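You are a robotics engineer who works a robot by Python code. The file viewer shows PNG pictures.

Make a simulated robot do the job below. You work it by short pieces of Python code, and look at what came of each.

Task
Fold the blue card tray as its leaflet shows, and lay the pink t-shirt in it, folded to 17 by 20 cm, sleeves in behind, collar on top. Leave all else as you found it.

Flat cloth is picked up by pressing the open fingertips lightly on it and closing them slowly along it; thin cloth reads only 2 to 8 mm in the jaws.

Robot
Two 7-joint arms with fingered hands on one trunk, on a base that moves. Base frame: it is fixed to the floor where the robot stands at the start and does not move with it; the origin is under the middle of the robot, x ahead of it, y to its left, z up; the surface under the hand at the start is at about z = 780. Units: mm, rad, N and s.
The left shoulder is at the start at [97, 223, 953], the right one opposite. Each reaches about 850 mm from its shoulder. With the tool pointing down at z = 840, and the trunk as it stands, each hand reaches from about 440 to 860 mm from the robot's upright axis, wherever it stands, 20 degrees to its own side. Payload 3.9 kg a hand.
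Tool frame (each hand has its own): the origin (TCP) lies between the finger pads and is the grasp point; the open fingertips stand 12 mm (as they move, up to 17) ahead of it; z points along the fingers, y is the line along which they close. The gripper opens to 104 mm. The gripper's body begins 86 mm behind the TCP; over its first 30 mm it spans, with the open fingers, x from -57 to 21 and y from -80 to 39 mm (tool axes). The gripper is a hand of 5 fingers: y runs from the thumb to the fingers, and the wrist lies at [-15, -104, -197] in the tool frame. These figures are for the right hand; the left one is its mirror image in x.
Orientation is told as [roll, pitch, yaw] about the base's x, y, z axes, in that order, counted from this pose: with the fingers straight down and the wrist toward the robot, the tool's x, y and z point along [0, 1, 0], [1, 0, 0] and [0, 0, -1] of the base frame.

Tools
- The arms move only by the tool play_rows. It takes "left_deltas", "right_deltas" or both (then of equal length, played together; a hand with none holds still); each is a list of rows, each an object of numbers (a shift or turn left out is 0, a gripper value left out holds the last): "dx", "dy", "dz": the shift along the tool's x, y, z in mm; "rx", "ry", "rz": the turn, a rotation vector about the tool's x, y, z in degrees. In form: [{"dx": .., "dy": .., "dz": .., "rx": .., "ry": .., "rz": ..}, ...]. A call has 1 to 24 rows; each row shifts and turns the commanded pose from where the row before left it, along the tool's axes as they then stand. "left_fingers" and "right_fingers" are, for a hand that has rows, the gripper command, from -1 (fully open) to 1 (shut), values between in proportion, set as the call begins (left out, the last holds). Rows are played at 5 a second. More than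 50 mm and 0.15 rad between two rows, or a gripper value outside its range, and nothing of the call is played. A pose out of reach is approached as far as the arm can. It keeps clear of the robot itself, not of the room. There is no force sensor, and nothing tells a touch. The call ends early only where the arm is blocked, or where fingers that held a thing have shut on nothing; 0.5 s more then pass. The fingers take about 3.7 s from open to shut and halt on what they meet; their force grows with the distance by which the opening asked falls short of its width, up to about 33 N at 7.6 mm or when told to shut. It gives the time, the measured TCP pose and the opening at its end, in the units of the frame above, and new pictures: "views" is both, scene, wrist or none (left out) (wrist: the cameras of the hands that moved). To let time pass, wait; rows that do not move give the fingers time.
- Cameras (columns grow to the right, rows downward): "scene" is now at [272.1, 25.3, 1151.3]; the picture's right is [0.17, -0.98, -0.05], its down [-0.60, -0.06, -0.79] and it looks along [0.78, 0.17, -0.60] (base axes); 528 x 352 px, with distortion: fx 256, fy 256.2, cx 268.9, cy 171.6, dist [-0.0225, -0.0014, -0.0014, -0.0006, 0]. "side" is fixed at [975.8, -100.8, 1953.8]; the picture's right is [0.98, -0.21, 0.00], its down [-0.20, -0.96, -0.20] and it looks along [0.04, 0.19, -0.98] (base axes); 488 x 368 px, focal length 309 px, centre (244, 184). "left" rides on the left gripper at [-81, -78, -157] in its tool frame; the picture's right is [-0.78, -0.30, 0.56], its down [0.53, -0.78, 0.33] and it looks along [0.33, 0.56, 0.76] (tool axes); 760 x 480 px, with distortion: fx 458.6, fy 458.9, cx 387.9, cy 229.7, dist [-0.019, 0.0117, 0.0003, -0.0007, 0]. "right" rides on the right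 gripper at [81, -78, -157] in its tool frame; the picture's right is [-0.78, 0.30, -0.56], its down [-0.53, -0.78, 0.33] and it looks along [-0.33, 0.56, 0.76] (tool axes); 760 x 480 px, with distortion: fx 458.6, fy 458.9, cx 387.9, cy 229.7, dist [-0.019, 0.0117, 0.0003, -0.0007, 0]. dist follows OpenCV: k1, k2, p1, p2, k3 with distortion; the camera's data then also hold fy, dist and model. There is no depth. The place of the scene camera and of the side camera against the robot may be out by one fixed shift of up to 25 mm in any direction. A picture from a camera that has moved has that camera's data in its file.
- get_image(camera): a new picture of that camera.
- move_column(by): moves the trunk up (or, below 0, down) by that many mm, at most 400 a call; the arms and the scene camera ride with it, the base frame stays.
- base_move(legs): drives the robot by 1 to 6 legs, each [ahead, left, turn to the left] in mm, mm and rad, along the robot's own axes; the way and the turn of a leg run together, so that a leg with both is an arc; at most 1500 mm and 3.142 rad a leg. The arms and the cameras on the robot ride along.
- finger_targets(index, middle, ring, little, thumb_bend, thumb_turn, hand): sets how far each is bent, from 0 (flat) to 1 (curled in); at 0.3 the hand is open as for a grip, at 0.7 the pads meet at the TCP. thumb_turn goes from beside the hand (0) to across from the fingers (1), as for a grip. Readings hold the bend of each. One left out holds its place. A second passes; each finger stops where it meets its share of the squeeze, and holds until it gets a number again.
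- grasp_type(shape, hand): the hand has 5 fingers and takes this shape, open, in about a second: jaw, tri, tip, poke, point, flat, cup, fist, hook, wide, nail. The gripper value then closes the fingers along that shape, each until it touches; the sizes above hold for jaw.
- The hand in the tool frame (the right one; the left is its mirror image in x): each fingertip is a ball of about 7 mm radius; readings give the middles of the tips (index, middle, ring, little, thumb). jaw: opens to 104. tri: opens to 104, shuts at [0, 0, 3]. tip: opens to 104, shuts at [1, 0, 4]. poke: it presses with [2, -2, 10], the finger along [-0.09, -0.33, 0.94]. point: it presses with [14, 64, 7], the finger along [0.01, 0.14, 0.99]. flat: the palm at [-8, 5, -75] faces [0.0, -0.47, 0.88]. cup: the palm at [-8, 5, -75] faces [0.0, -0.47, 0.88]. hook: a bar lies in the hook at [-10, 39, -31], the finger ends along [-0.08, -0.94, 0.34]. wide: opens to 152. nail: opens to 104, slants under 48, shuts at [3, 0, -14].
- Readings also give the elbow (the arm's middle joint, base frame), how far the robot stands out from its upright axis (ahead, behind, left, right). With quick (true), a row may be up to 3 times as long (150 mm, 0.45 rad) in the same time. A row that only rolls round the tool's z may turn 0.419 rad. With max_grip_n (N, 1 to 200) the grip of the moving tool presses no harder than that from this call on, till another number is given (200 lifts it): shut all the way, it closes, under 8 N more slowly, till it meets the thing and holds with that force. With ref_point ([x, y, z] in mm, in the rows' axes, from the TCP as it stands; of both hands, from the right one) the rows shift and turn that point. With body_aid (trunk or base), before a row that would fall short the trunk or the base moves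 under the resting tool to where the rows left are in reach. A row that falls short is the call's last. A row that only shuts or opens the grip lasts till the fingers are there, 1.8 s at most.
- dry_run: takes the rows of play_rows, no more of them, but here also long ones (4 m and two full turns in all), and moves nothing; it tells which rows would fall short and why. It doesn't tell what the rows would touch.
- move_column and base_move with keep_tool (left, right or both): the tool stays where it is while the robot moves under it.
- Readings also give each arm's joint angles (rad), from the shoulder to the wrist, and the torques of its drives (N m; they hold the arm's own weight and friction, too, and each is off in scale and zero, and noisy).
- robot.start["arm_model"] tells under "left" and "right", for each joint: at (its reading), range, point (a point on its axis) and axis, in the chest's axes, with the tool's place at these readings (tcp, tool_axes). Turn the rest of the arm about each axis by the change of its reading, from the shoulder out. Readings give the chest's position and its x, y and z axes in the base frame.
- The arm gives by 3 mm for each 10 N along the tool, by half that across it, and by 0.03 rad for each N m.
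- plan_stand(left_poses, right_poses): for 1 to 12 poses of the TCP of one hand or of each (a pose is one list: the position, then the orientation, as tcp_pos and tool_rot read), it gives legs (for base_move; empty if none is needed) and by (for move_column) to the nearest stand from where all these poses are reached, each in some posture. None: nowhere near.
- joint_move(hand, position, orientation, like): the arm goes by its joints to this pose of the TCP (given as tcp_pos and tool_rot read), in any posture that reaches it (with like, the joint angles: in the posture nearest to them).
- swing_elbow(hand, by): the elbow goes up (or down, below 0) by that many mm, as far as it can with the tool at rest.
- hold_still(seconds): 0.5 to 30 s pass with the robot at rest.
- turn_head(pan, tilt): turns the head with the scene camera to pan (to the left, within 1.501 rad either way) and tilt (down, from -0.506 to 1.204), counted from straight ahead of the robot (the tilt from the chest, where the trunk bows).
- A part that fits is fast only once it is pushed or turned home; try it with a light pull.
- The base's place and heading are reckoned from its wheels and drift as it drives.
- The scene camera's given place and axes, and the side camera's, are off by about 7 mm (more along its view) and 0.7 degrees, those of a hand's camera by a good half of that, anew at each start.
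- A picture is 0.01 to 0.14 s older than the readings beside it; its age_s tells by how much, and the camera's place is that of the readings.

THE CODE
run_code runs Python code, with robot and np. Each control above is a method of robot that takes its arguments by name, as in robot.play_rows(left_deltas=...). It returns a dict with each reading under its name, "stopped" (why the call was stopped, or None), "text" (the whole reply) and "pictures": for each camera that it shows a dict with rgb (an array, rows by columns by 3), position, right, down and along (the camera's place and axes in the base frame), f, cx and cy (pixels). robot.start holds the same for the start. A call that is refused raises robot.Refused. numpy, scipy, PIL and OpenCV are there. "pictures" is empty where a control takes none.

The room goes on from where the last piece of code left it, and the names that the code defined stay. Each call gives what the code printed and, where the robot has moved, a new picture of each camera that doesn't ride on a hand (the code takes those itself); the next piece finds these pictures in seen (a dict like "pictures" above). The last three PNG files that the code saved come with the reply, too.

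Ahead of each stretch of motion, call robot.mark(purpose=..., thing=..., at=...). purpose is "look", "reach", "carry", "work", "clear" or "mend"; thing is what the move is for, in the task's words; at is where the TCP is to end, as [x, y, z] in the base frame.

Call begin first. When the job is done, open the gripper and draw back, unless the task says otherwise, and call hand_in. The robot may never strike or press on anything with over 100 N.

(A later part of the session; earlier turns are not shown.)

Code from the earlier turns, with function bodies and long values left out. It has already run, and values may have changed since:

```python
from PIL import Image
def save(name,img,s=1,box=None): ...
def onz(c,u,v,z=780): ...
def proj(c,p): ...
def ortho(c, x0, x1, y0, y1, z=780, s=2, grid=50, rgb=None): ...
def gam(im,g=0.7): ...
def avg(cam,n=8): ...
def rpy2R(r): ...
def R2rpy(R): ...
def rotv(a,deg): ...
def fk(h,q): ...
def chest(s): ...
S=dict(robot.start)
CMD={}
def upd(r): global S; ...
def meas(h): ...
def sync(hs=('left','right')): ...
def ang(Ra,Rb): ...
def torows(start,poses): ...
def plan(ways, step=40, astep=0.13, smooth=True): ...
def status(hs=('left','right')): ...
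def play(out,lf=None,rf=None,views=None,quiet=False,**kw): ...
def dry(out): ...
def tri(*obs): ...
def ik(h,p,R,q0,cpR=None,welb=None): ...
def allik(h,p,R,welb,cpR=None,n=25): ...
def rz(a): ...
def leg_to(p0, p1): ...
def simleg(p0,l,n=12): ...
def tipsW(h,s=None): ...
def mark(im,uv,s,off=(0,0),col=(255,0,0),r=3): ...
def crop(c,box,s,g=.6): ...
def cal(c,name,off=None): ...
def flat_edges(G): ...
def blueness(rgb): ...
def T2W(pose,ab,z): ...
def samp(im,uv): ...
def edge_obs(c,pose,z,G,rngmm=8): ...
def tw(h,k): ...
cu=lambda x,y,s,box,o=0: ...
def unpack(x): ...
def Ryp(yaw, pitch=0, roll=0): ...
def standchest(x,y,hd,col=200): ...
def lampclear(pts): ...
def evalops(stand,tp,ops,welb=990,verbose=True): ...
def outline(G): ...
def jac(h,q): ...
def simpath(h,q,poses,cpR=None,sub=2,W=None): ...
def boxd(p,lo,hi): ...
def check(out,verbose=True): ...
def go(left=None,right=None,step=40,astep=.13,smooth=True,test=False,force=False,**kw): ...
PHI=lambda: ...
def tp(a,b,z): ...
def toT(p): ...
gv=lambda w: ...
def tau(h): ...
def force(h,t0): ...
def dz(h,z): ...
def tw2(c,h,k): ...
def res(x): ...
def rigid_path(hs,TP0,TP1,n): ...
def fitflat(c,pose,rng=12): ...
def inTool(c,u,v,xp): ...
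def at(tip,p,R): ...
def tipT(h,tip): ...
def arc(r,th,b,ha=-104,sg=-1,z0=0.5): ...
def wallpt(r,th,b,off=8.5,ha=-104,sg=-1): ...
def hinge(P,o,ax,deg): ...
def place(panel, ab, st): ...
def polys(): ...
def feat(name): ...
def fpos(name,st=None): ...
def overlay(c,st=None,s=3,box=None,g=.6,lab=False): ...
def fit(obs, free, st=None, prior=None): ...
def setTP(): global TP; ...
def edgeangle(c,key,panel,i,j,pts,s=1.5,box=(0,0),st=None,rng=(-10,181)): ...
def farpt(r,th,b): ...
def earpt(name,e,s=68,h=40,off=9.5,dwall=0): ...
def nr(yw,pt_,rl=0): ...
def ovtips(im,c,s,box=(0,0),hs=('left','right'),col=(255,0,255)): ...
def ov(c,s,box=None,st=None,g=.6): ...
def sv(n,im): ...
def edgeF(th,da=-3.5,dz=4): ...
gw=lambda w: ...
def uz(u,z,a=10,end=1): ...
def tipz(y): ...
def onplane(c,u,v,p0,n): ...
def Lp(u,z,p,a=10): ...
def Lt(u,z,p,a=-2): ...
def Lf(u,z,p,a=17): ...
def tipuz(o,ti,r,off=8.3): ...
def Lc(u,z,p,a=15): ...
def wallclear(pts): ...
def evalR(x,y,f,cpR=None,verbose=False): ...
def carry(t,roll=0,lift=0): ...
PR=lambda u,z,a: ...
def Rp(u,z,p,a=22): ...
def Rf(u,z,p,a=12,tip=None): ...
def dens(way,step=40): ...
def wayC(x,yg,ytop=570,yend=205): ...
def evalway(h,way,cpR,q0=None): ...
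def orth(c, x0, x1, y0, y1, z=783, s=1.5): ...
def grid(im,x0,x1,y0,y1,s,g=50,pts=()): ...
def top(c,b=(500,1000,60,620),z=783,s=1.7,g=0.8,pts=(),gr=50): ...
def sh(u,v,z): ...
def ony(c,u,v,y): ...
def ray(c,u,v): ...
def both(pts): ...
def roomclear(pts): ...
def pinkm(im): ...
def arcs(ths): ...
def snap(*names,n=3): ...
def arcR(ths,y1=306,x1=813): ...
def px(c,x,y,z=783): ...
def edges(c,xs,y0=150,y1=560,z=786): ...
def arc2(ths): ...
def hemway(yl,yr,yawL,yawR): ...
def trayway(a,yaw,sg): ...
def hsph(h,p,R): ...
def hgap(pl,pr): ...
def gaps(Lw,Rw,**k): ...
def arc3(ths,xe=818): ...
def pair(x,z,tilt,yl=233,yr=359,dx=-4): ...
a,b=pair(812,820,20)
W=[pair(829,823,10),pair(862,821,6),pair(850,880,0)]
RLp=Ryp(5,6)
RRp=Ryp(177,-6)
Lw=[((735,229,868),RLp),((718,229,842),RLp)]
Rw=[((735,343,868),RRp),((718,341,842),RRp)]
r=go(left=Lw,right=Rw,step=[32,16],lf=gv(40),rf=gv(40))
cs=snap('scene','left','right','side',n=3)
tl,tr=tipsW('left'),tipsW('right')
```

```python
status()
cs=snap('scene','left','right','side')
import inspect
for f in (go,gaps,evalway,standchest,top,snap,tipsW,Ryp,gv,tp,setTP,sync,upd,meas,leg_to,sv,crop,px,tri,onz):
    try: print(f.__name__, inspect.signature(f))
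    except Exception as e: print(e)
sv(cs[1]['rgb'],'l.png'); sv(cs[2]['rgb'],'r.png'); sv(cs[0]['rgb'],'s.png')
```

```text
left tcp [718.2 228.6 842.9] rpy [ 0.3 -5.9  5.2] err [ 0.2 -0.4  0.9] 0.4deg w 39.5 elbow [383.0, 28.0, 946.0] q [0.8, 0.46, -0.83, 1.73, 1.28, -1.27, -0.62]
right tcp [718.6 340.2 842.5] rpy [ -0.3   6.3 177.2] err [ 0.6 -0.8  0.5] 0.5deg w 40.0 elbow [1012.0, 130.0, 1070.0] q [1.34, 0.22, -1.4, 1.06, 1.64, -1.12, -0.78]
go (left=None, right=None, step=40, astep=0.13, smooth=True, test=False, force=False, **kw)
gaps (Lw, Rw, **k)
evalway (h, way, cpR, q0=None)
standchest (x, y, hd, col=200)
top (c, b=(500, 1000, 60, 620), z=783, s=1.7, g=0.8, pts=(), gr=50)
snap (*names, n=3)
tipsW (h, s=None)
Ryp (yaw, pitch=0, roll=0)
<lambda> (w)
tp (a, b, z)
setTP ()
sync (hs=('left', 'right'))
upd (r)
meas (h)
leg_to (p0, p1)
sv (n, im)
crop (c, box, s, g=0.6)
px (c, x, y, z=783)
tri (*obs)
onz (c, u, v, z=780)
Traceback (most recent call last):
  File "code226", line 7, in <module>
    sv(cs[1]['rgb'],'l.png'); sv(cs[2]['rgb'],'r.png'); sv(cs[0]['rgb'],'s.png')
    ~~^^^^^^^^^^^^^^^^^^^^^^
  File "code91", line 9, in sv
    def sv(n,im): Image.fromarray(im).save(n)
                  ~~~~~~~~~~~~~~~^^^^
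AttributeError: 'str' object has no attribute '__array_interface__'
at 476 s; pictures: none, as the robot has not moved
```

```python
print(type(cs))
sv('l.png',gam(cs[1]['rgb'],0.8) if True else cs[1]['rgb']); sv('r.png',gam(cs[2]['rgb'],0.8)); sv('s.png',np.array(Image.fromarray(cs[0]['rgb']).resize((1056,704),Image.LANCZOS)))
```

```text
<class 'list'>
at 476 s; pictures: l.png, r.png, s.png
```

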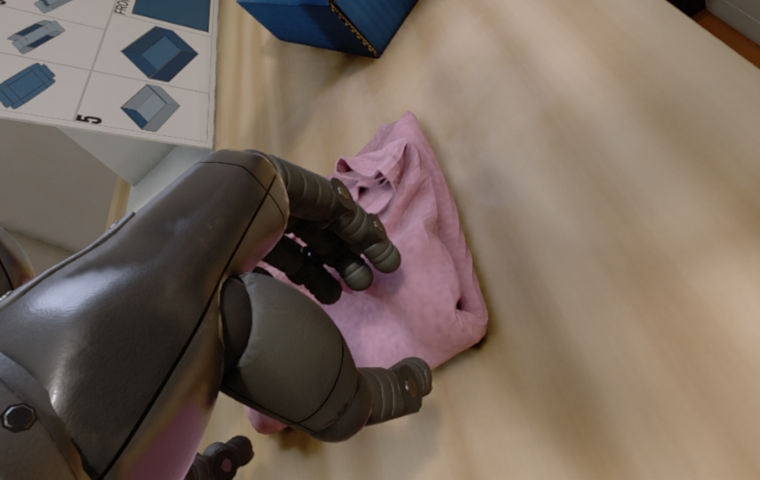

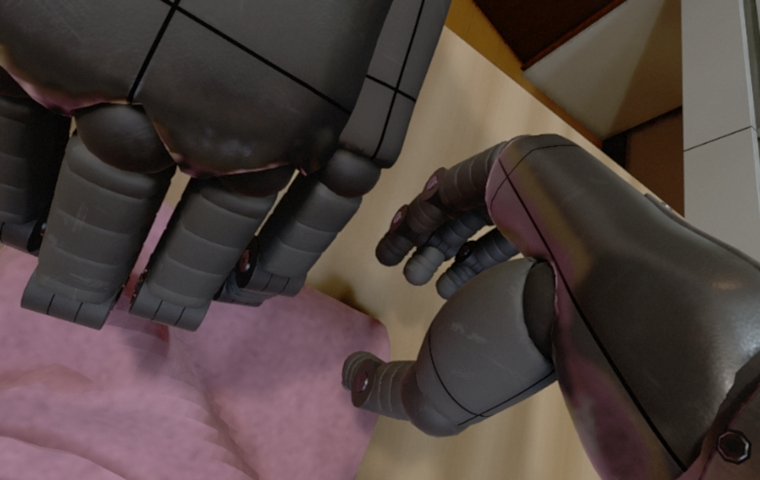

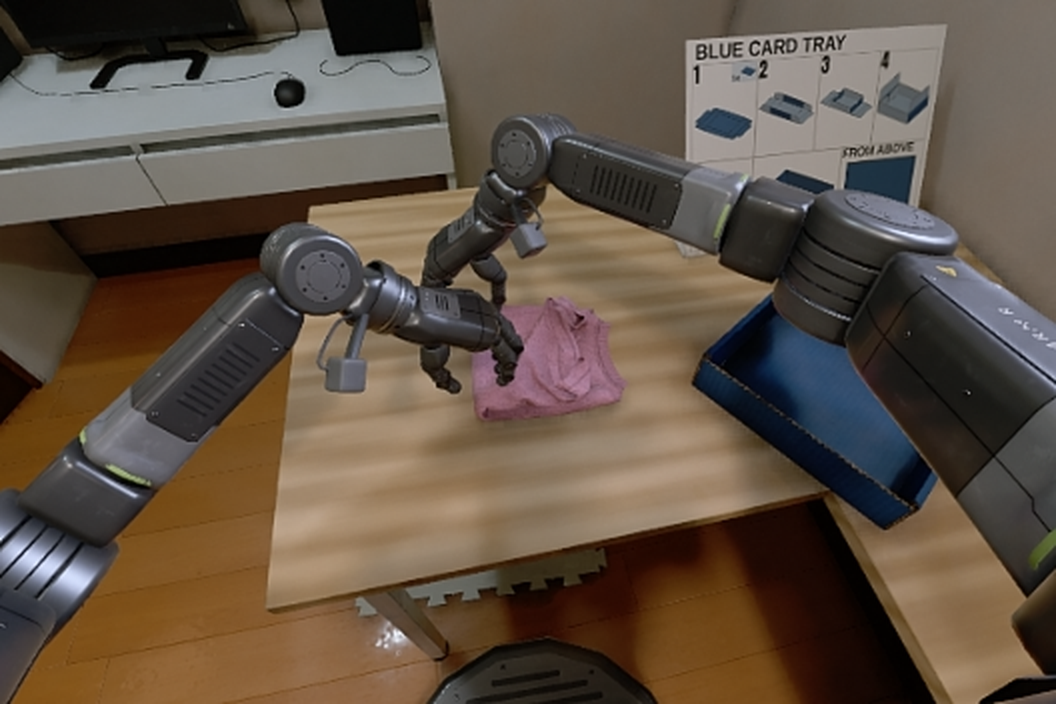

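```python
robot.mark(purpose='reach',thing='pink t-shirt',at=[718,229,794])
Lw=[(np.array([718,229,803.]),RLp),(np.array([718,229,794.]),RLp)]
Rw=[(np.array([718,340,803.]),RRp),(np.array([718,340,794.]),RRp)]
r=go(left=Lw,right=Rw,step=20,test=True); print(r['text'][:200])
if 'every row' in r['text']:
    r=go(left=Lw,right=Rw,step=20); print(r['stopped'])
    status()
    print(np.round(tipsW('left'),1)); print(np.round(tipsW('right'),1))
    cs=snap('scene','left','right')
    sv('l.png',gam(cs[1]['rgb'],0.8)); sv('r.png',gam(cs[2]['rgb'],0.8))
```

```text
check left 3 rows; least clearance desk 86 | limit j6 0.77 | err 0 | elbow z 931..939 end [388.  15. 931.]
 check right 3 rows; least clearance tray 127 | limit j2 0.58 | err 0 | elbow z 1045..1057 end [ 999.  125. 1045.]
dry: every row is in reach
left fingertips at the last pose, as now bent (base frame): [[746.0, 225.0, 793.0], [744.0, 242.0, 793.0], [743.0, 258.0, 798.0], [743.0, 274.0, 811.0], [690.0, 226.0, 789.0]]
right fingertips at the last pose, as now bent (base frame): [[692.0, 334.0, 787.0], [693.0, 351.0, 787.0], [693.0, 368.0, 791.0], [691.0, 383.0, 803.0], [747.0, 337.0, 794.0]]
every row is in reach
left fingertips at the last pose, as now bent (base frame): [[746.0, 225.0, 793.0], [744.0, 242.0, 793.0], [743.0, 258.0, 798.0], [743.0, 274.0, 811.0], [690.0, 226.0, 789.0]]
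ri
 check left 3 rows; least clearance desk 86 | limit j6 0.77 | err 0 | elbow z 931..939 end [388.  15. 931.]
 check right 3 rows; least clearance tray 127 | limit j2 0.58 | err 0 | elbow z 1045..1057 end [ 999.  125. 1045.]
left tcp [718.1 228.7 796.3] rpy [ 0.4 -6.2  5.2] err [ 0.1 -0.3  2.3] 0.5deg w 40.0 elbow [386.0, 15.0, 930.0] q [0.73, 0.45, -0.86, 1.66, 1.26, -1.19, -0.71]
right tcp [718.1 338.3 795.9] rpy [ -0.4   6.4 177.2] err [ 0.1 -1.7  1.9] 0.6deg w 40.5 elbow [1003.0, 126.0, 1049.0] q [1.28, 0.19, -1.43, 1.0, 1.64, -1.05, -0.85]
None
left tcp [718.1 228.7 796.3] rpy [ 0.4 -6.2  5.2] err [ 0.1 -0.3  2.3] 0.5deg w 40.0 elbow [386.0, 15.0, 930.0] q [0.73, 0.45, -0.86, 1.66, 1.26, -1.19, -0.71]
right tcp [718.1 338.3 795.9] rpy [ -0.4   6.4 177.2] err [ 0.1 -1.7  1.9] 0.6deg w 40.5 elbow [1003.0, 126.0, 1049.0] q [1.28, 0.19, -1.43, 1.0, 1.64, -1.05, -0.85]
[[746.2 225.3 795.1]
 [744.5 241.9 796.1]
 [743.8 258.7 800. ]
 [742.1 274.2 812.7]
 [690.4 226.6 789.9]]
[[691.7 333.3 789. ]
 [692.3 349.8 789. ]
 [692.5 367.5 794.1]
 [689.9 382.4 804.6]
 [747.  336.8 795.9]]
at 477 s; pictures: scene, side, l.png, r.png
```

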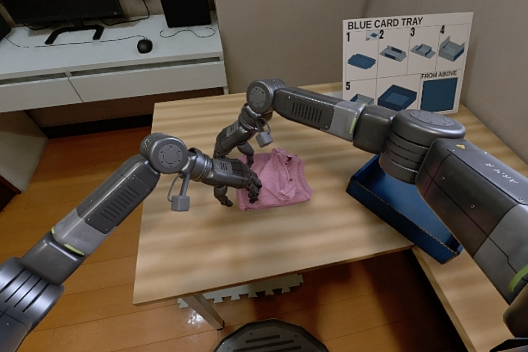

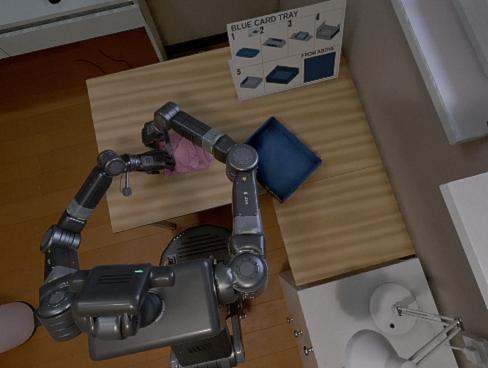

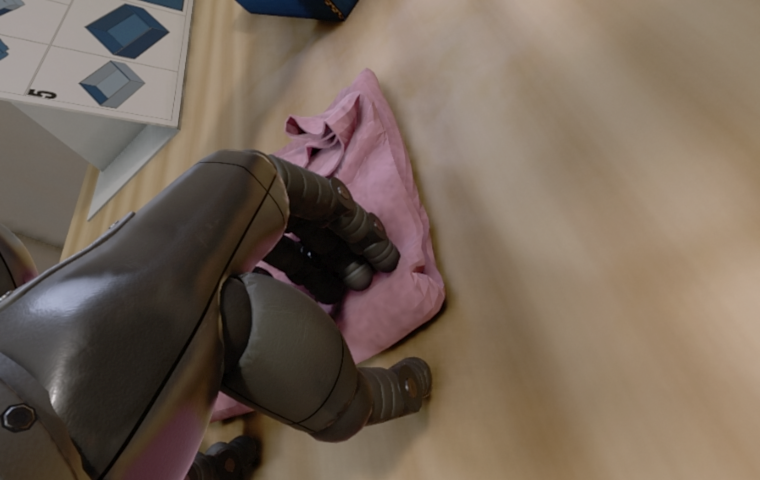

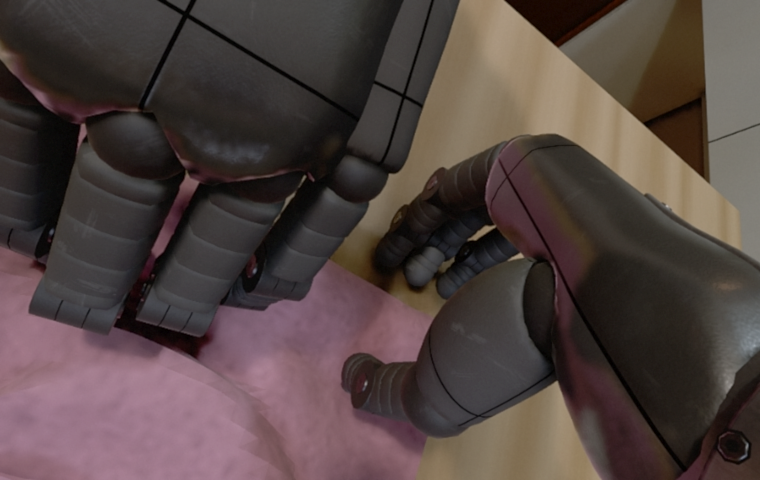

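```python
status()
print(np.round(tipsW('left'),1)); print(np.round(tipsW('right'),1))
cs=snap('scene','left','right')
sv('l.png',gam(cs[1]['rgb'],0.7)); sv('r.png',gam(cs[2]['rgb'],0.7))
```

```text
left tcp [718.1 228.7 796.3] rpy [ 0.4 -6.2  5.2] err [ 0.1 -0.3  2.3] 0.5deg w 40.0 elbow [386.0, 15.0, 930.0] q [0.73, 0.45, -0.86, 1.66, 1.26, -1.19, -0.71]
right tcp [718.1 338.3 795.9] rpy [ -0.4   6.4 177.2] err [ 0.1 -1.7  1.9] 0.6deg w 40.5 elbow [1003.0, 126.0, 1049.0] q [1.28, 0.19, -1.43, 1.0, 1.64, -1.05, -0.85]
[[746.2 225.3 795.1]
 [744.5 241.9 796.1]
 [743.8 258.7 800. ]
 [742.1 274.2 812.7]
 [690.4 226.6 789.9]]
[[691.7 333.3 789. ]
 [692.3 349.8 789. ]
 [692.5 367.5 794.1]
 [689.9 382.4 804.6]
 [747.  336.8 795.9]]
at 477 s; pictures: l.png, r.png
```

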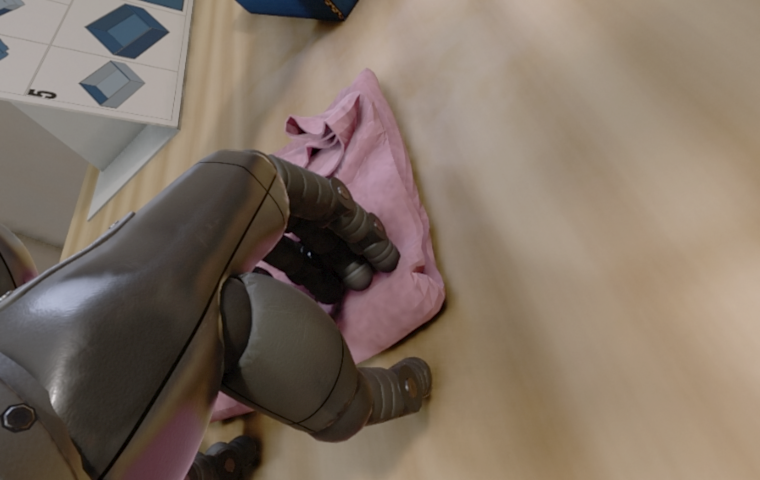

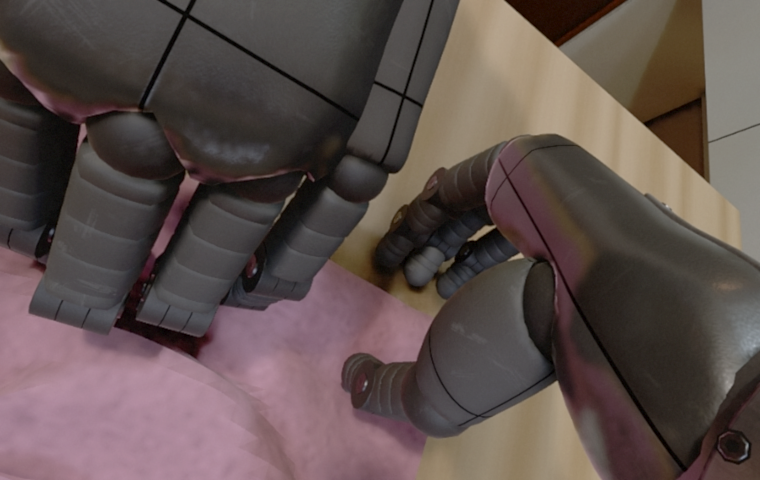

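```python
robot.mark(purpose='reach',thing='pink t-shirt',at=[718,229,792])
r=go(left=[(np.array([718,229,791.8]),RLp)],right=[(np.array([718,340,792.2]),RRp)],step=20,quiet=True) if False else go(left=[(np.array([718,229,791.8]),RLp)],right=[(np.array([718,340,792.2]),RRp)],step=20)
print(r['stopped'])
r=robot.play_rows(left_deltas=[{}],right_deltas=[{}],left_fingers=1,right_fingers=1); upd(r); print(r['stopped'])
status()
print(np.round(tipsW('left'),1)); print(np.round(tipsW('right'),1))
cs=snap('scene','left','right')
sv('l.png',gam(cs[1]['rgb'],0.7)); sv('r.png',gam(cs[2]['rgb'],0.7)); sv('s.png',crop(cs[0],(180,120,340,230),6,0.8))
```

```text
check left 1 rows; least clearance desk 84 | limit j6 0.82 | err 0 | elbow z 930..930 end [388.  14. 930.]
 check right 1 rows; least clearance tray 128 | limit j2 0.58 | err 0 | elbow z 1046..1046 end [ 998.  125. 1046.]
left tcp [718.3 228.4 795.6] rpy [ 0.5 -6.4  5.1] err [ 0.3 -0.6  3.8] 0.7deg w 40.2 elbow [386.0, 14.0, 930.0] q [0.73, 0.45, -0.86, 1.65, 1.26, -1.19, -0.71]
right tcp [718.3 338.9 795.7] rpy [ -0.4   6.5 177.1] err [ 0.3 -1.1  3.5] 0.6deg w 39.0 elbow [1002.0, 126.0, 1049.0] q [1.28, 0.19, -1.43, 0.99, 1.64, -1.06, -0.85]
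None
None
left tcp [718.5 230.5 796.8] rpy [ 0.7 -6.4  5.4] err [0.5 1.5 5. ] 0.9deg w 4.0 elbow [386.0, 15.0, 930.0] q [0.73, 0.45, -0.85, 1.65, 1.26, -1.18, -0.71]
right tcp [719.2 339.4 795.8] rpy [ -0.4   6.5 177.1] err [ 1.2 -0.6  3.6] 0.6deg w 0.0 elbow [1003.0, 126.0, 1049.0] q [1.28, 0.19, -1.43, 0.99, 1.64, -1.06, -0.85]
[[733.7 219.5 793.8]
 [732.4 241.5 793.9]
 [726.1 257.8 797.6]
 [724.  273.6 810.6]
 [716.7 228.8 794.7]]
[[721.2 333.4 792.6]
 [720.3 350.5 791.7]
 [721.7 367.4 795.8]
 [718.3 382.3 807.3]
 [736.2 338.9 795.7]]
at 481 s; pictures: scene, side, l.png, r.png, s.png
```

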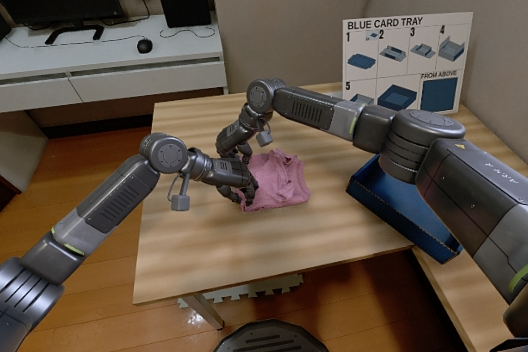

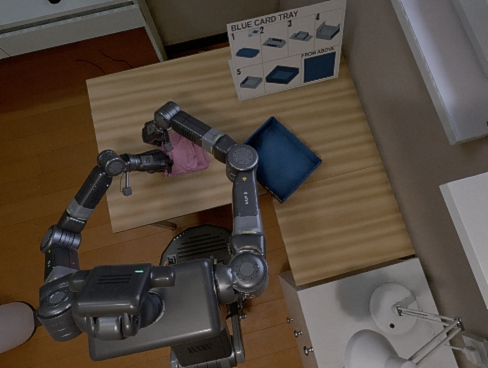

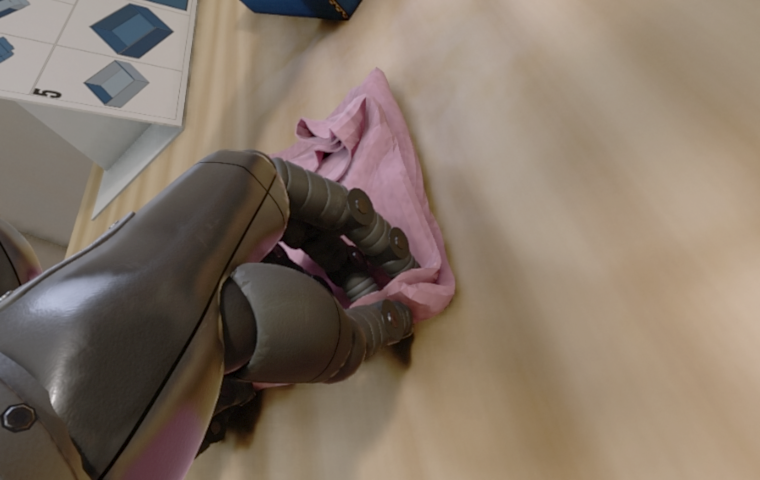

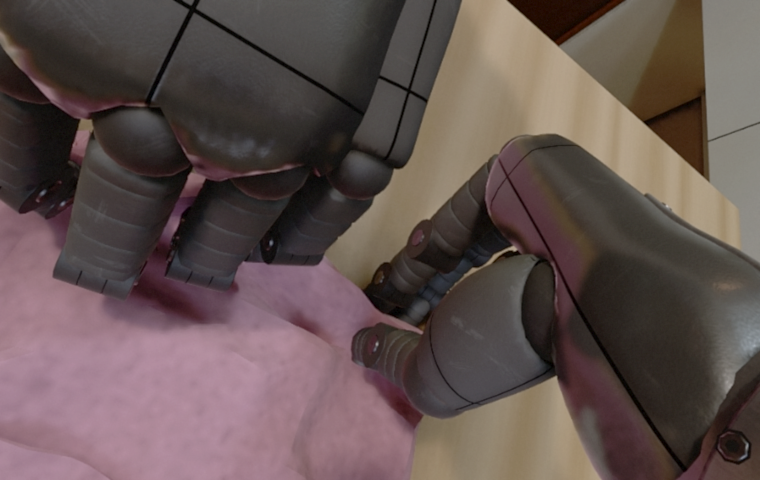

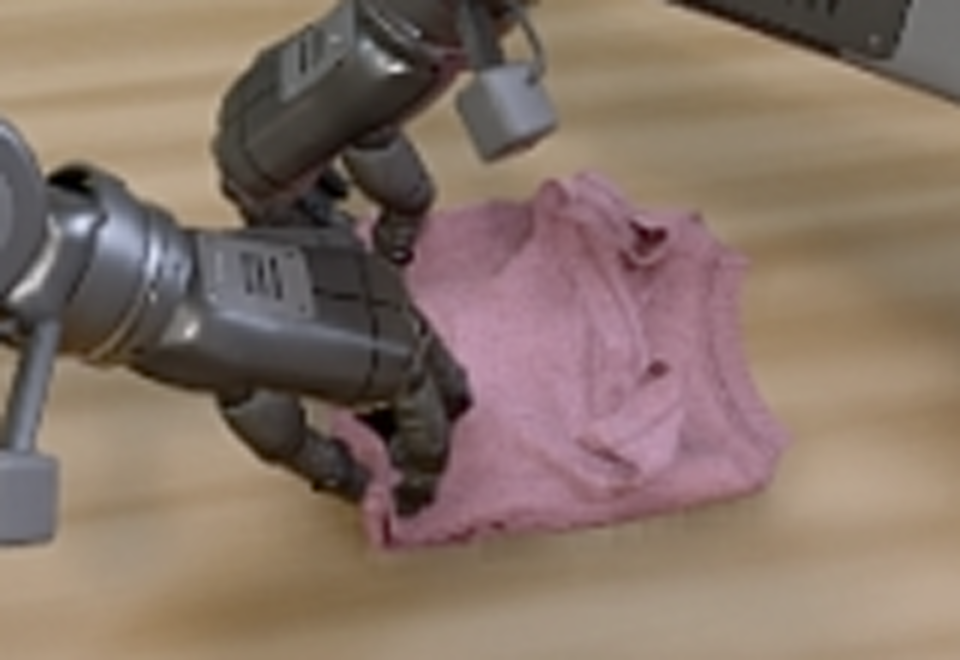

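```python
cs=snap('scene','left','right',n=4)
sv('r.png',crop(cs[2],(270,220,490,440),4.5,0.6)); sv('l.png',crop(cs[1],(220,220,480,450),4,0.6))
r=robot.get_image(camera='right')
for k,v in r.items():
    if k not in('pictures','text'): print(k, str(v)[:300])
print(robot.start.keys())
```

```text
stopped None
taken 
dict_keys(['stopped', 'text', 'time_s', 'left_tcp_pos', 'left_tool_rot', 'left_width', 'left_shape', 'left_bend', 'left_fingertips', 'left_joint angles', 'left_joint torques', 'left_elbow', 'right_tcp_pos', 'right_tool_rot', 'right_width', 'right_shape', 'right_bend', 'right_fingertips', 'right_joint angles', 'right_joint torques', 'right_elbow', 'trunk travel left (down, up)', 'robot x, y, heading', 'stands out', 'chest position', 'chest axes', 'head pan, tilt', 'pictures', 'arm_model'])
at 481 s; pictures: r.png, l.png
```

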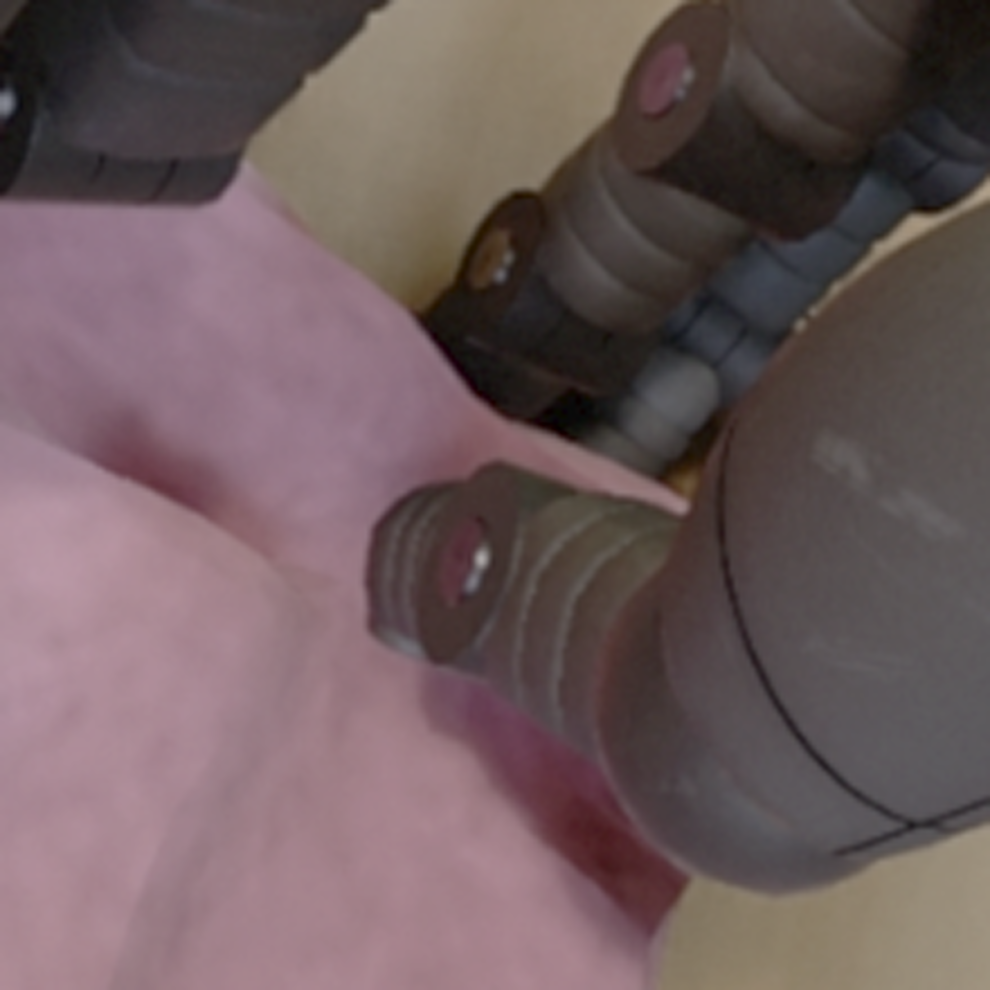

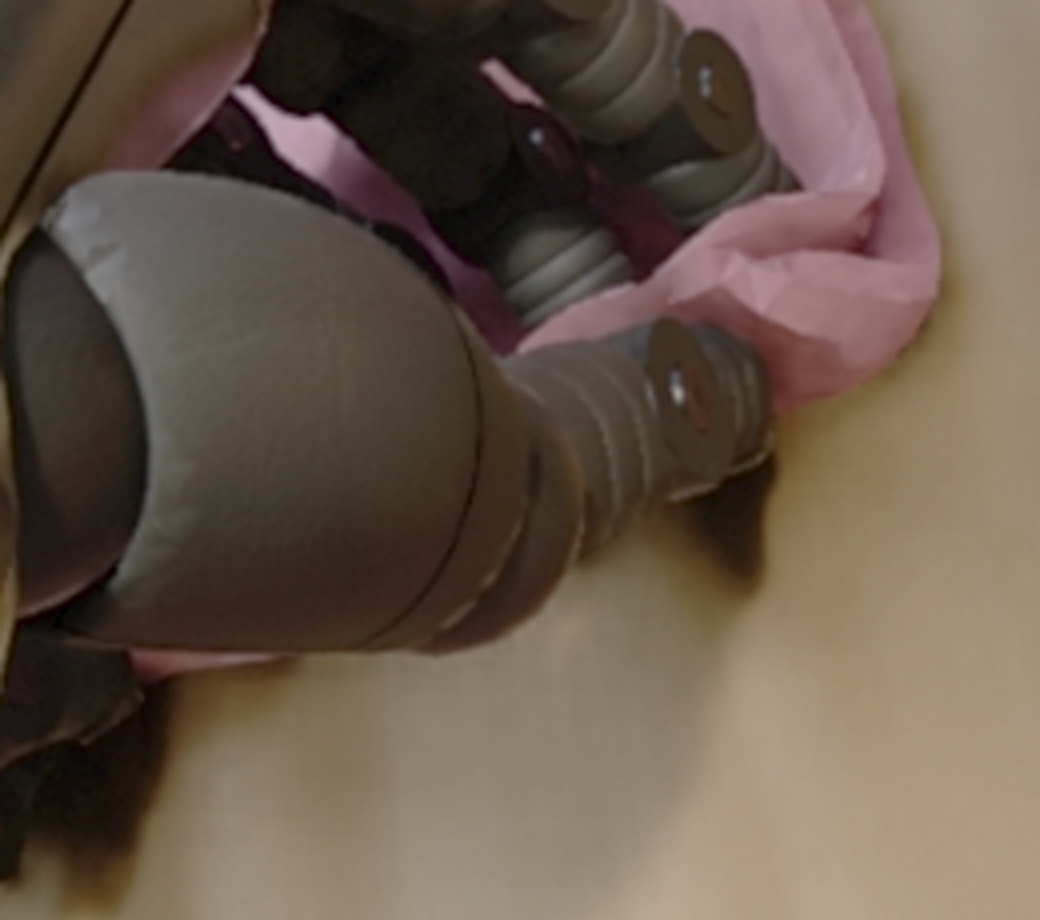

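```python
robot.mark(purpose='carry',thing='pink t-shirt',at=[730,229,860])
Lw=[(np.array([718.5,229,806.]),RLp),(np.array([722,229,830.]),Ryp(5,4)),(np.array([732,229,862.]),Ryp(5,2))]
Rw=[(np.array([718.5,340,806.]),RRp),(np.array([722,340,830.]),Ryp(177,-4)),(np.array([732,340,862.]),Ryp(177,-2))]
r=go(left=Lw,right=Rw,step=12,test=True); print(r['text'][:60])
if 'every row' in r['text']:
    r=go(left=Lw,right=Rw,step=12); print(r['stopped'])
    cs=snap('scene','left','right')
    sv('l.png',gam(cs[1]['rgb'],0.7)); sv('r.png',gam(cs[2]['rgb'],0.7)); sv('s.png',crop(cs[0],(180,110,340,230),6,0.8))
```

```text
check left 8 rows; least clearance desk 88 | limit j6 0.66 | err 0 | elbow z 932..959 end [401.  48. 959.]
 check right 8 rows; least clearance tray 132 | limit j2 0.58 | err 0 | elbow z 1049..1071 end [1035.  126. 1071.]
dry: every row is in reach
left fingertips at the last pose, as now bent (base frame): [[746.0, 216.0, 859.0], [746.0, 239.0, 859.0], [740.0, 256.0, 862.0], [739.0, 271.0, 875.0], [730.0, 227.0, 860.0]]
right fingertips at the last pose, as now bent (base frame): [[733.0, 333.0, 859.0], [732.0, 350.0, 858.0], [735.0, 366.0, 861.0], [732.0, 382.0, 874.0], [749.0, 338.0, 860.0]]
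every row is in reach
left fingertips at the last pose, as n
 check left 8 rows; least clearance desk 88 | limit j6 0.66 | err 0 | elbow z 932..959 end [401.  48. 959.]
 check right 8 rows; least clearance tray 132 | limit j2 0.58 | err 0 | elbow z 1049..1071 end [1035.  126. 1071.]
left tcp [732.4 228.3 862.8] rpy [ 0.4 -2.1  5. ] err [ 0.4 -0.7  0.8] 0.4deg w 3.0 elbow [396.0, 50.0, 961.0] q [0.89, 0.41, -0.88, 1.73, 1.25, -1.34, -0.52]
right tcp [732.7 338.3 862.9] rpy [ -0.4   2.4 177.1] err [ 0.7 -1.7  0.9] 0.6deg w 0.0 elbow [1038.0, 125.0, 1071.0] q [1.33, 0.3, -1.35, 1.15, 1.68, -1.12, -0.8]
None
at 483 s; pictures: scene, side, l.png, r.png, s.png
```

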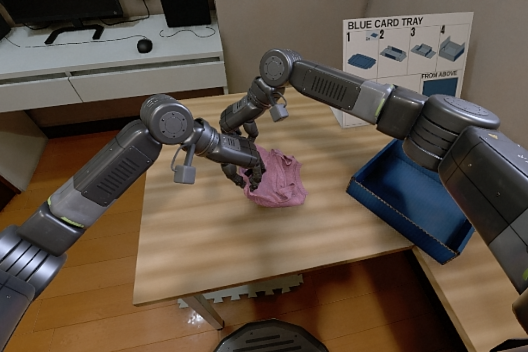

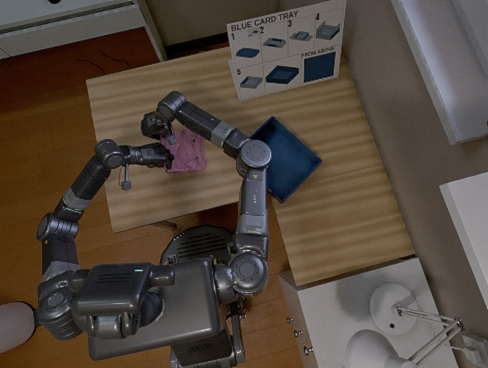

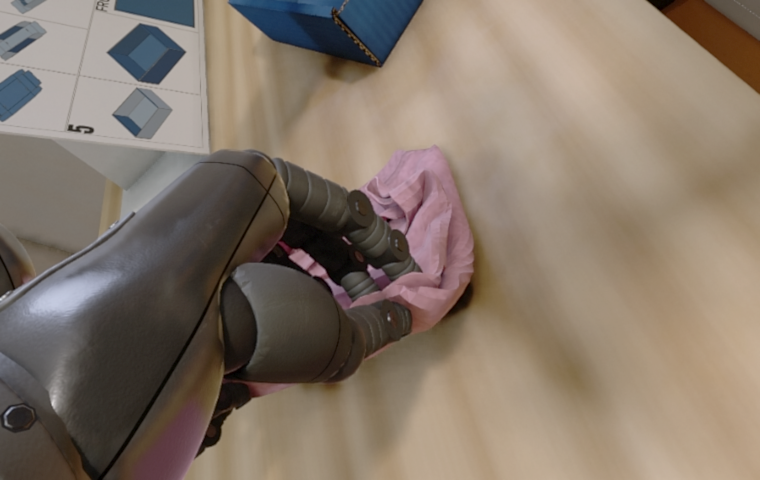

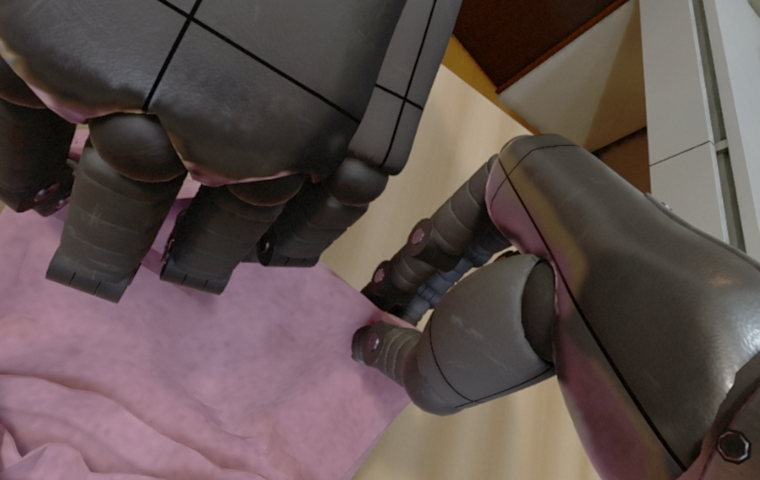

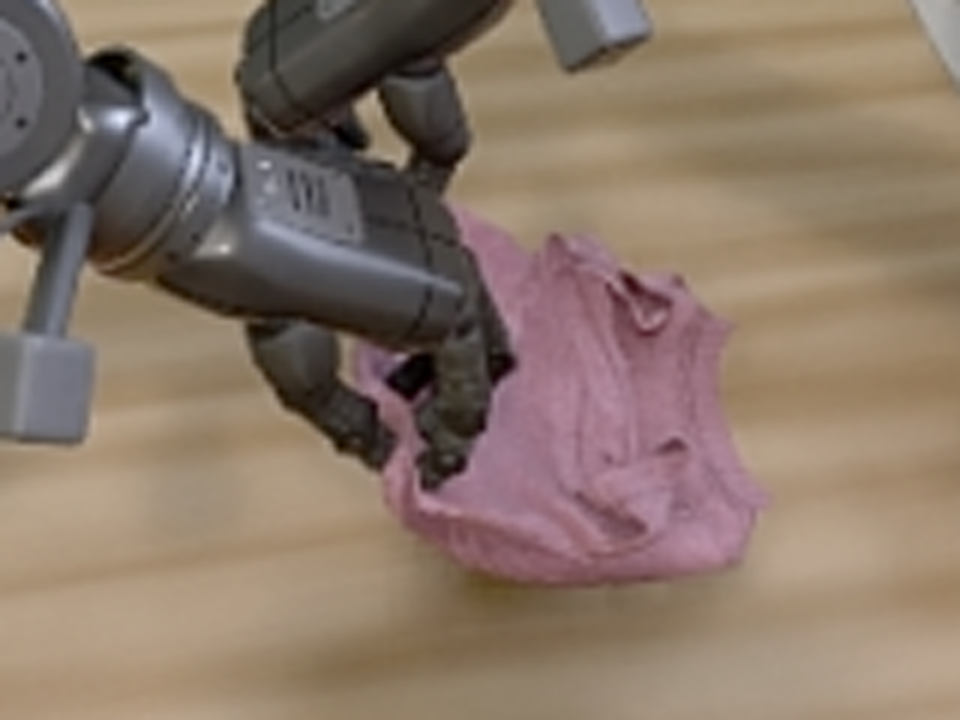

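```python
print(S['robot x, y, heading'],S['chest position'],S['trunk travel left (down, up)'])
p0=np.array(S['robot x, y, heading'],float)
def layway(aL=-63.5,aR=47.5,yl=-50,yr=122):
    bz=[(85,290),(85,215),(60,170),(10,110),(-35,65),(-68,45),(-72,130)]
    return [(tp(aL,b,z),Ryp(yl,1)) for b,z in bz],[(tp(aR,b,z),Ryp(yr,-1)) for b,z in bz]
Lw,Rw=layway()
for (x,y,hd) in [(790,-195,55),(790,-195,62),(790,-195,50),(790,-195,45),(770,-190,55)]:
    ch=standchest(x,y,hd,180)
    print(x,y,hd)
    for h,w in (('left',Lw),('right',Rw)):
        s,q=evalway(h,w,ch,q0=None); print('   ',h,s,np.round(q,2))
```

```text
[738.3, -207.5, 1.579] [738.3, -220.8, 1158.5] [-273.0, 118.0]
790 -195 55
    left err 0 lim j6 0.09@0/21 j4 1.30..1.41 tray 89 lamp 487 [ 1.  -0.1 -0.8  1.4  1.2 -1.6 -0.8]
    right err 0 lim j6 0.38@0/21 j4 1.08..1.51 lamp 79 lamp 79 [ 1.   0.5 -0.6  1.5  1.2 -1.5 -0.6]
790 -195 62
    left err 0 lim j6 0.09@0/21 j4 1.16..1.27 tray 96 lamp 487 [ 1.1 -0.2 -0.8  1.2  1.2 -1.6 -0.8]
    right err 0 lim j6 0.34@0/21 j4 1.25..1.64 drawer 81 lamp 82 [ 0.9  0.7 -0.5  1.6  1.3 -1.5 -0.5]
790 -195 50
    left err 0 lim j6 0.08@0/21 j4 1.40..1.51 desk 82 lamp 487 [ 1.   0.1 -0.8  1.5  1.2 -1.6 -0.7]
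    right err 0 lim j2 0.38@0/21 j4 0.94..1.41 lamp 79 lamp 79 [ 1.   0.4 -0.6  1.4  1.2 -1.5 -0.6]
790 -195 45
    left err 0 lim j6 0.08@0/21 j4 1.50..1.61 desk 75 lamp 487 [ 0.9  0.1 -0.7  1.6  1.2 -1.6 -0.7]
    right err 0 lim j2 0.25@0/21 j4 0.77..1.30 lamp 80 lamp 80 [ 1.1  0.3 -0.6  1.3  1.2 -1.6 -0.7]
770 -190 55
    left err 0 lim j6 0.11@0/21 j4 1.21..1.35 tray 93 lamp 487 [ 1.1 -0.1 -0.8  1.3  1.2 -1.6 -0.8]
    right err 0 lim j6 0.37@0/21 j4 1.06..1.47 drawer 86 lamp 91 [ 1.   0.5 -0.6  1.5  1.3 -1.5 -0.6]
at 483 s; pictures: none, as the robot has not moved
```

```python
print(S['stands out'])
def layway(aL=-63.5,aR=47.5,yl=-50,yr=122,ztop=280):
    bz=[(85,ztop,7),(85,215,5),(60,170,3),(10,110,1),(-35,65,1),(-68,45,1),(-72,130,1)]
    return [(tp(aL,b,z),Ryp(yl,p)) for b,z,p in bz],[(tp(aR,b,z),Ryp(yr,-1)) for b,z,p in bz]
Lw,Rw=layway()
for (x,y,hd) in [(738.3,-207.5,55),(738.3,-207.5,50),(738.3,-207.5,45),(770,-195,55),(770,-195,50),(780,-195,52)]:
    ch=standchest(x,y,hd,180)
    print(x,y,hd)
    for h,w in (('left',Lw),('right',Rw)):
        s,q=evalway(h,w,ch,q0=None); print('   ',h,s,np.round(q,2))
for yl,yr in [(-50,122),(-55,125),(-45,117),(-50,125),(-55,120)]:
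    Lw,Rw=layway(yl=yl,yr=yr); print(yl,yr,[int(hgap(a,b)) for a,b in zip(Lw,Rw)])
print('now',hgap(CMD['left'],CMD['right']))
```

```text
[610.0, 380.0, 420.0, 380.0]
738.3 -207.5 55
    left err 0 lim j6 0.17@0/20 j4 0.97..1.13 tray 102 lamp 487 [ 1.1 -0.2 -0.8  1.1  1.2 -1.6 -0.9]
    right err 0 lim j6 0.41@0/20 j4 0.84..1.28 drawer 100 lamp 103 [ 1.   0.5 -0.5  1.3  1.2 -1.5 -0.8]
738.3 -207.5 50
    left err 0 lim j6 0.16@0/20 j4 1.10..1.25 tray 98 lamp 487 [ 1.1 -0.1 -0.8  1.2  1.2 -1.6 -0.8]
    right err 0 lim j2 0.35@0/20 j4 0.63..1.16 lamp 105 lamp 105 [ 1.1  0.3 -0.5  1.2  1.2 -1.6 -0.8]
738.3 -207.5 45
    left err 0 lim j6 0.16@0/20 j4 1.22..1.36 tray 92 lamp 487 [ 1.1  0.  -0.7  1.3  1.2 -1.6 -0.8]
    right err 0 lim j2 0.16@0/20 j4 0.24..1.03 lamp 113 lamp 113 [ 1.1  0.2 -0.5  1.   1.1 -1.6 -0.9]
770 -195 55
    left err 0 lim j6 0.15@0/20 j4 1.20..1.33 tray 93 lamp 487 [ 1.1 -0.1 -0.8  1.3  1.2 -1.6 -0.8]
    right err 0 lim j6 0.39@0/20 j4 1.04..1.45 drawer 87 lamp 89 [ 1.   0.5 -0.6  1.4  1.2 -1.5 -0.6]
770 -195 50
    left err 0 lim j6 0.15@0/20 j4 1.31..1.43 tray 89 lamp 487 [ 1.  -0.  -0.8  1.4  1.2 -1.6 -0.7]
    right err 0 lim j2 0.40@0/20 j4 0.89..1.34 lamp 89 lamp 89 [ 1.   0.4 -0.6  1.3  1.2 -1.5 -0.7]
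780 -195 52
    left err 0 lim j6 0.14@0/20 j4 1.32..1.43 tray 88 lamp 487 [ 1.  -0.  -0.8  1.4  1.2 -1.6 -0.7]
    right err 0 lim j6 0.40@0/20 j4 0.98..1.42 lamp 83 lamp 83 [ 1.   0.5 -0.6  1.4  1.2 -1.5 -0.6]
-50 122 [27, 27, 27, 27, 27, 27, 27]
-55 125 [28, 28, 29, 30, 30, 30, 30]
-45 117 [26, 25, 25, 25, 25, 25, 25]
-50 125 [27, 27, 27, 27, 27, 27, 27]
-55 120 [27, 28, 28, 26, 26, 26, 26]
now 27.664836071881126
at 483 s; pictures: none, as the robot has not moved
```

```python
bx=np.array([738.3,-207.5,0]); dth=np.degrees(1.579)-55; Rz_=rotv([0,0,1],dth)
Lt,Rt=layway()
Lpre=(bx+Rz_@(Lt[0][0]-bx),Rz_@Lt[0][1]); Rpre=(bx+Rz_@(Rt[0][0]-bx),Rz_@Rt[0][1])
print(Lpre[0].round(),Rpre[0].round(),dth)
def pair(cx,cy,z,dirdeg,pl,pr,sep=111):
    u=np.array([np.cos(np.radians(dirdeg)),np.sin(np.radians(dirdeg)),0]); c=np.array([cx,cy,z],float)
    return (c-u*sep/2,Ryp(5+dirdeg-90,pl)),(c+u*sep/2,Ryp(177+dirdeg-90,pr))
W_=[pair(752,285,920,90,3,-1),pair(768,300,985,86,5,-1),pair(768,340,1040,77,7,-1)]
Lw=[w[0] for w in W_]+[Lpre]; Rw=[w[1] for w in W_]+[Rpre]
print(gaps(Lw,Rw))
r=go(left=Lw,right=Rw,step=22,test=True); print(r['text'][:60])
if 'every row' in r['text']:
    robot.mark(purpose='carry',thing='pink t-shirt',at=[float(v) for v in Lpre[0]])
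    r=go(left=Lw,right=Rw,step=22); print(r['stopped'])
    cs=snap('scene','left','right')
    sv('l.png',gam(cs[1]['rgb'],0.7)); sv('r.png',gam(cs[2]['rgb'],0.7)); sv('s.png',crop(cs[0],(170,40,370,240),5,0.8))
```

```text
[ 744.  318. 1061.] [ 781.  423. 1061.] 35.47003585115698
[27, 27, 27, 27, 27, 27, 27, 27, 27, 26, 27]
 check left 13 rows; least clearance desk 129 | limit j6 0.29 | err 0 | elbow z 968..1104 end [ 481.  137. 1104.]
 check right 13 rows; least clearance tray 170 | limit j2 0.64 | err 0 | elbow z 1077..1182 end [1020.  141. 1182.]
dry: every row is in reach
left fingertips at the last pose, as now bent (base frame): [[753.0, 301.0, 1060.0], [761.0, 322.0, 1060.0], [760.0, 340.0, 1063.0], [763.0, 355.0, 1076.0], [742.0, 316.0, 1060.0]]
right fingertips at the last pose, as now bent (base frame): [[779.0, 415.0, 1059.0], [783.0, 431.0, 1057.0], [792.0, 446.0, 1061.0], [794.0, 461.0, 1074.0], [795.0, 415.0, 1059.0]]
every row is in reach
left fingertips at the last pose, as n
 check left 13 rows; least clearance desk 129 | limit j6 0.29 | err 0 | elbow z 968..1104 end [ 481.  137. 1104.]
 check right 13 rows; least clearance tray 170 | limit j2 0.64 | err 0 | elbow z 1077..1182 end [1020.  141. 1182.]
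left tcp [ 744.5  316.9 1062.1] rpy [  0.2  -6.8 -14.5] err [ 0.7 -1.2  0.7] 0.3deg w 3.0 elbow [472.0, 137.0, 1109.0] q [1.44, 0.17, -0.8, 1.07, 1.68, -1.68, -0.94]
right tcp [ 780.5  421.5 1061.2] rpy [ -0.2   1.1 157.8] err [-0.2 -1.2 -0.2] 0.4deg w 0.0 elbow [1024.0, 140.0, 1183.0] q [1.69, 0.26, -1.27, 0.85, 1.75, -1.32, -0.59]
None
at 488 s; pictures: scene, side, l.png, r.png, s.png
```

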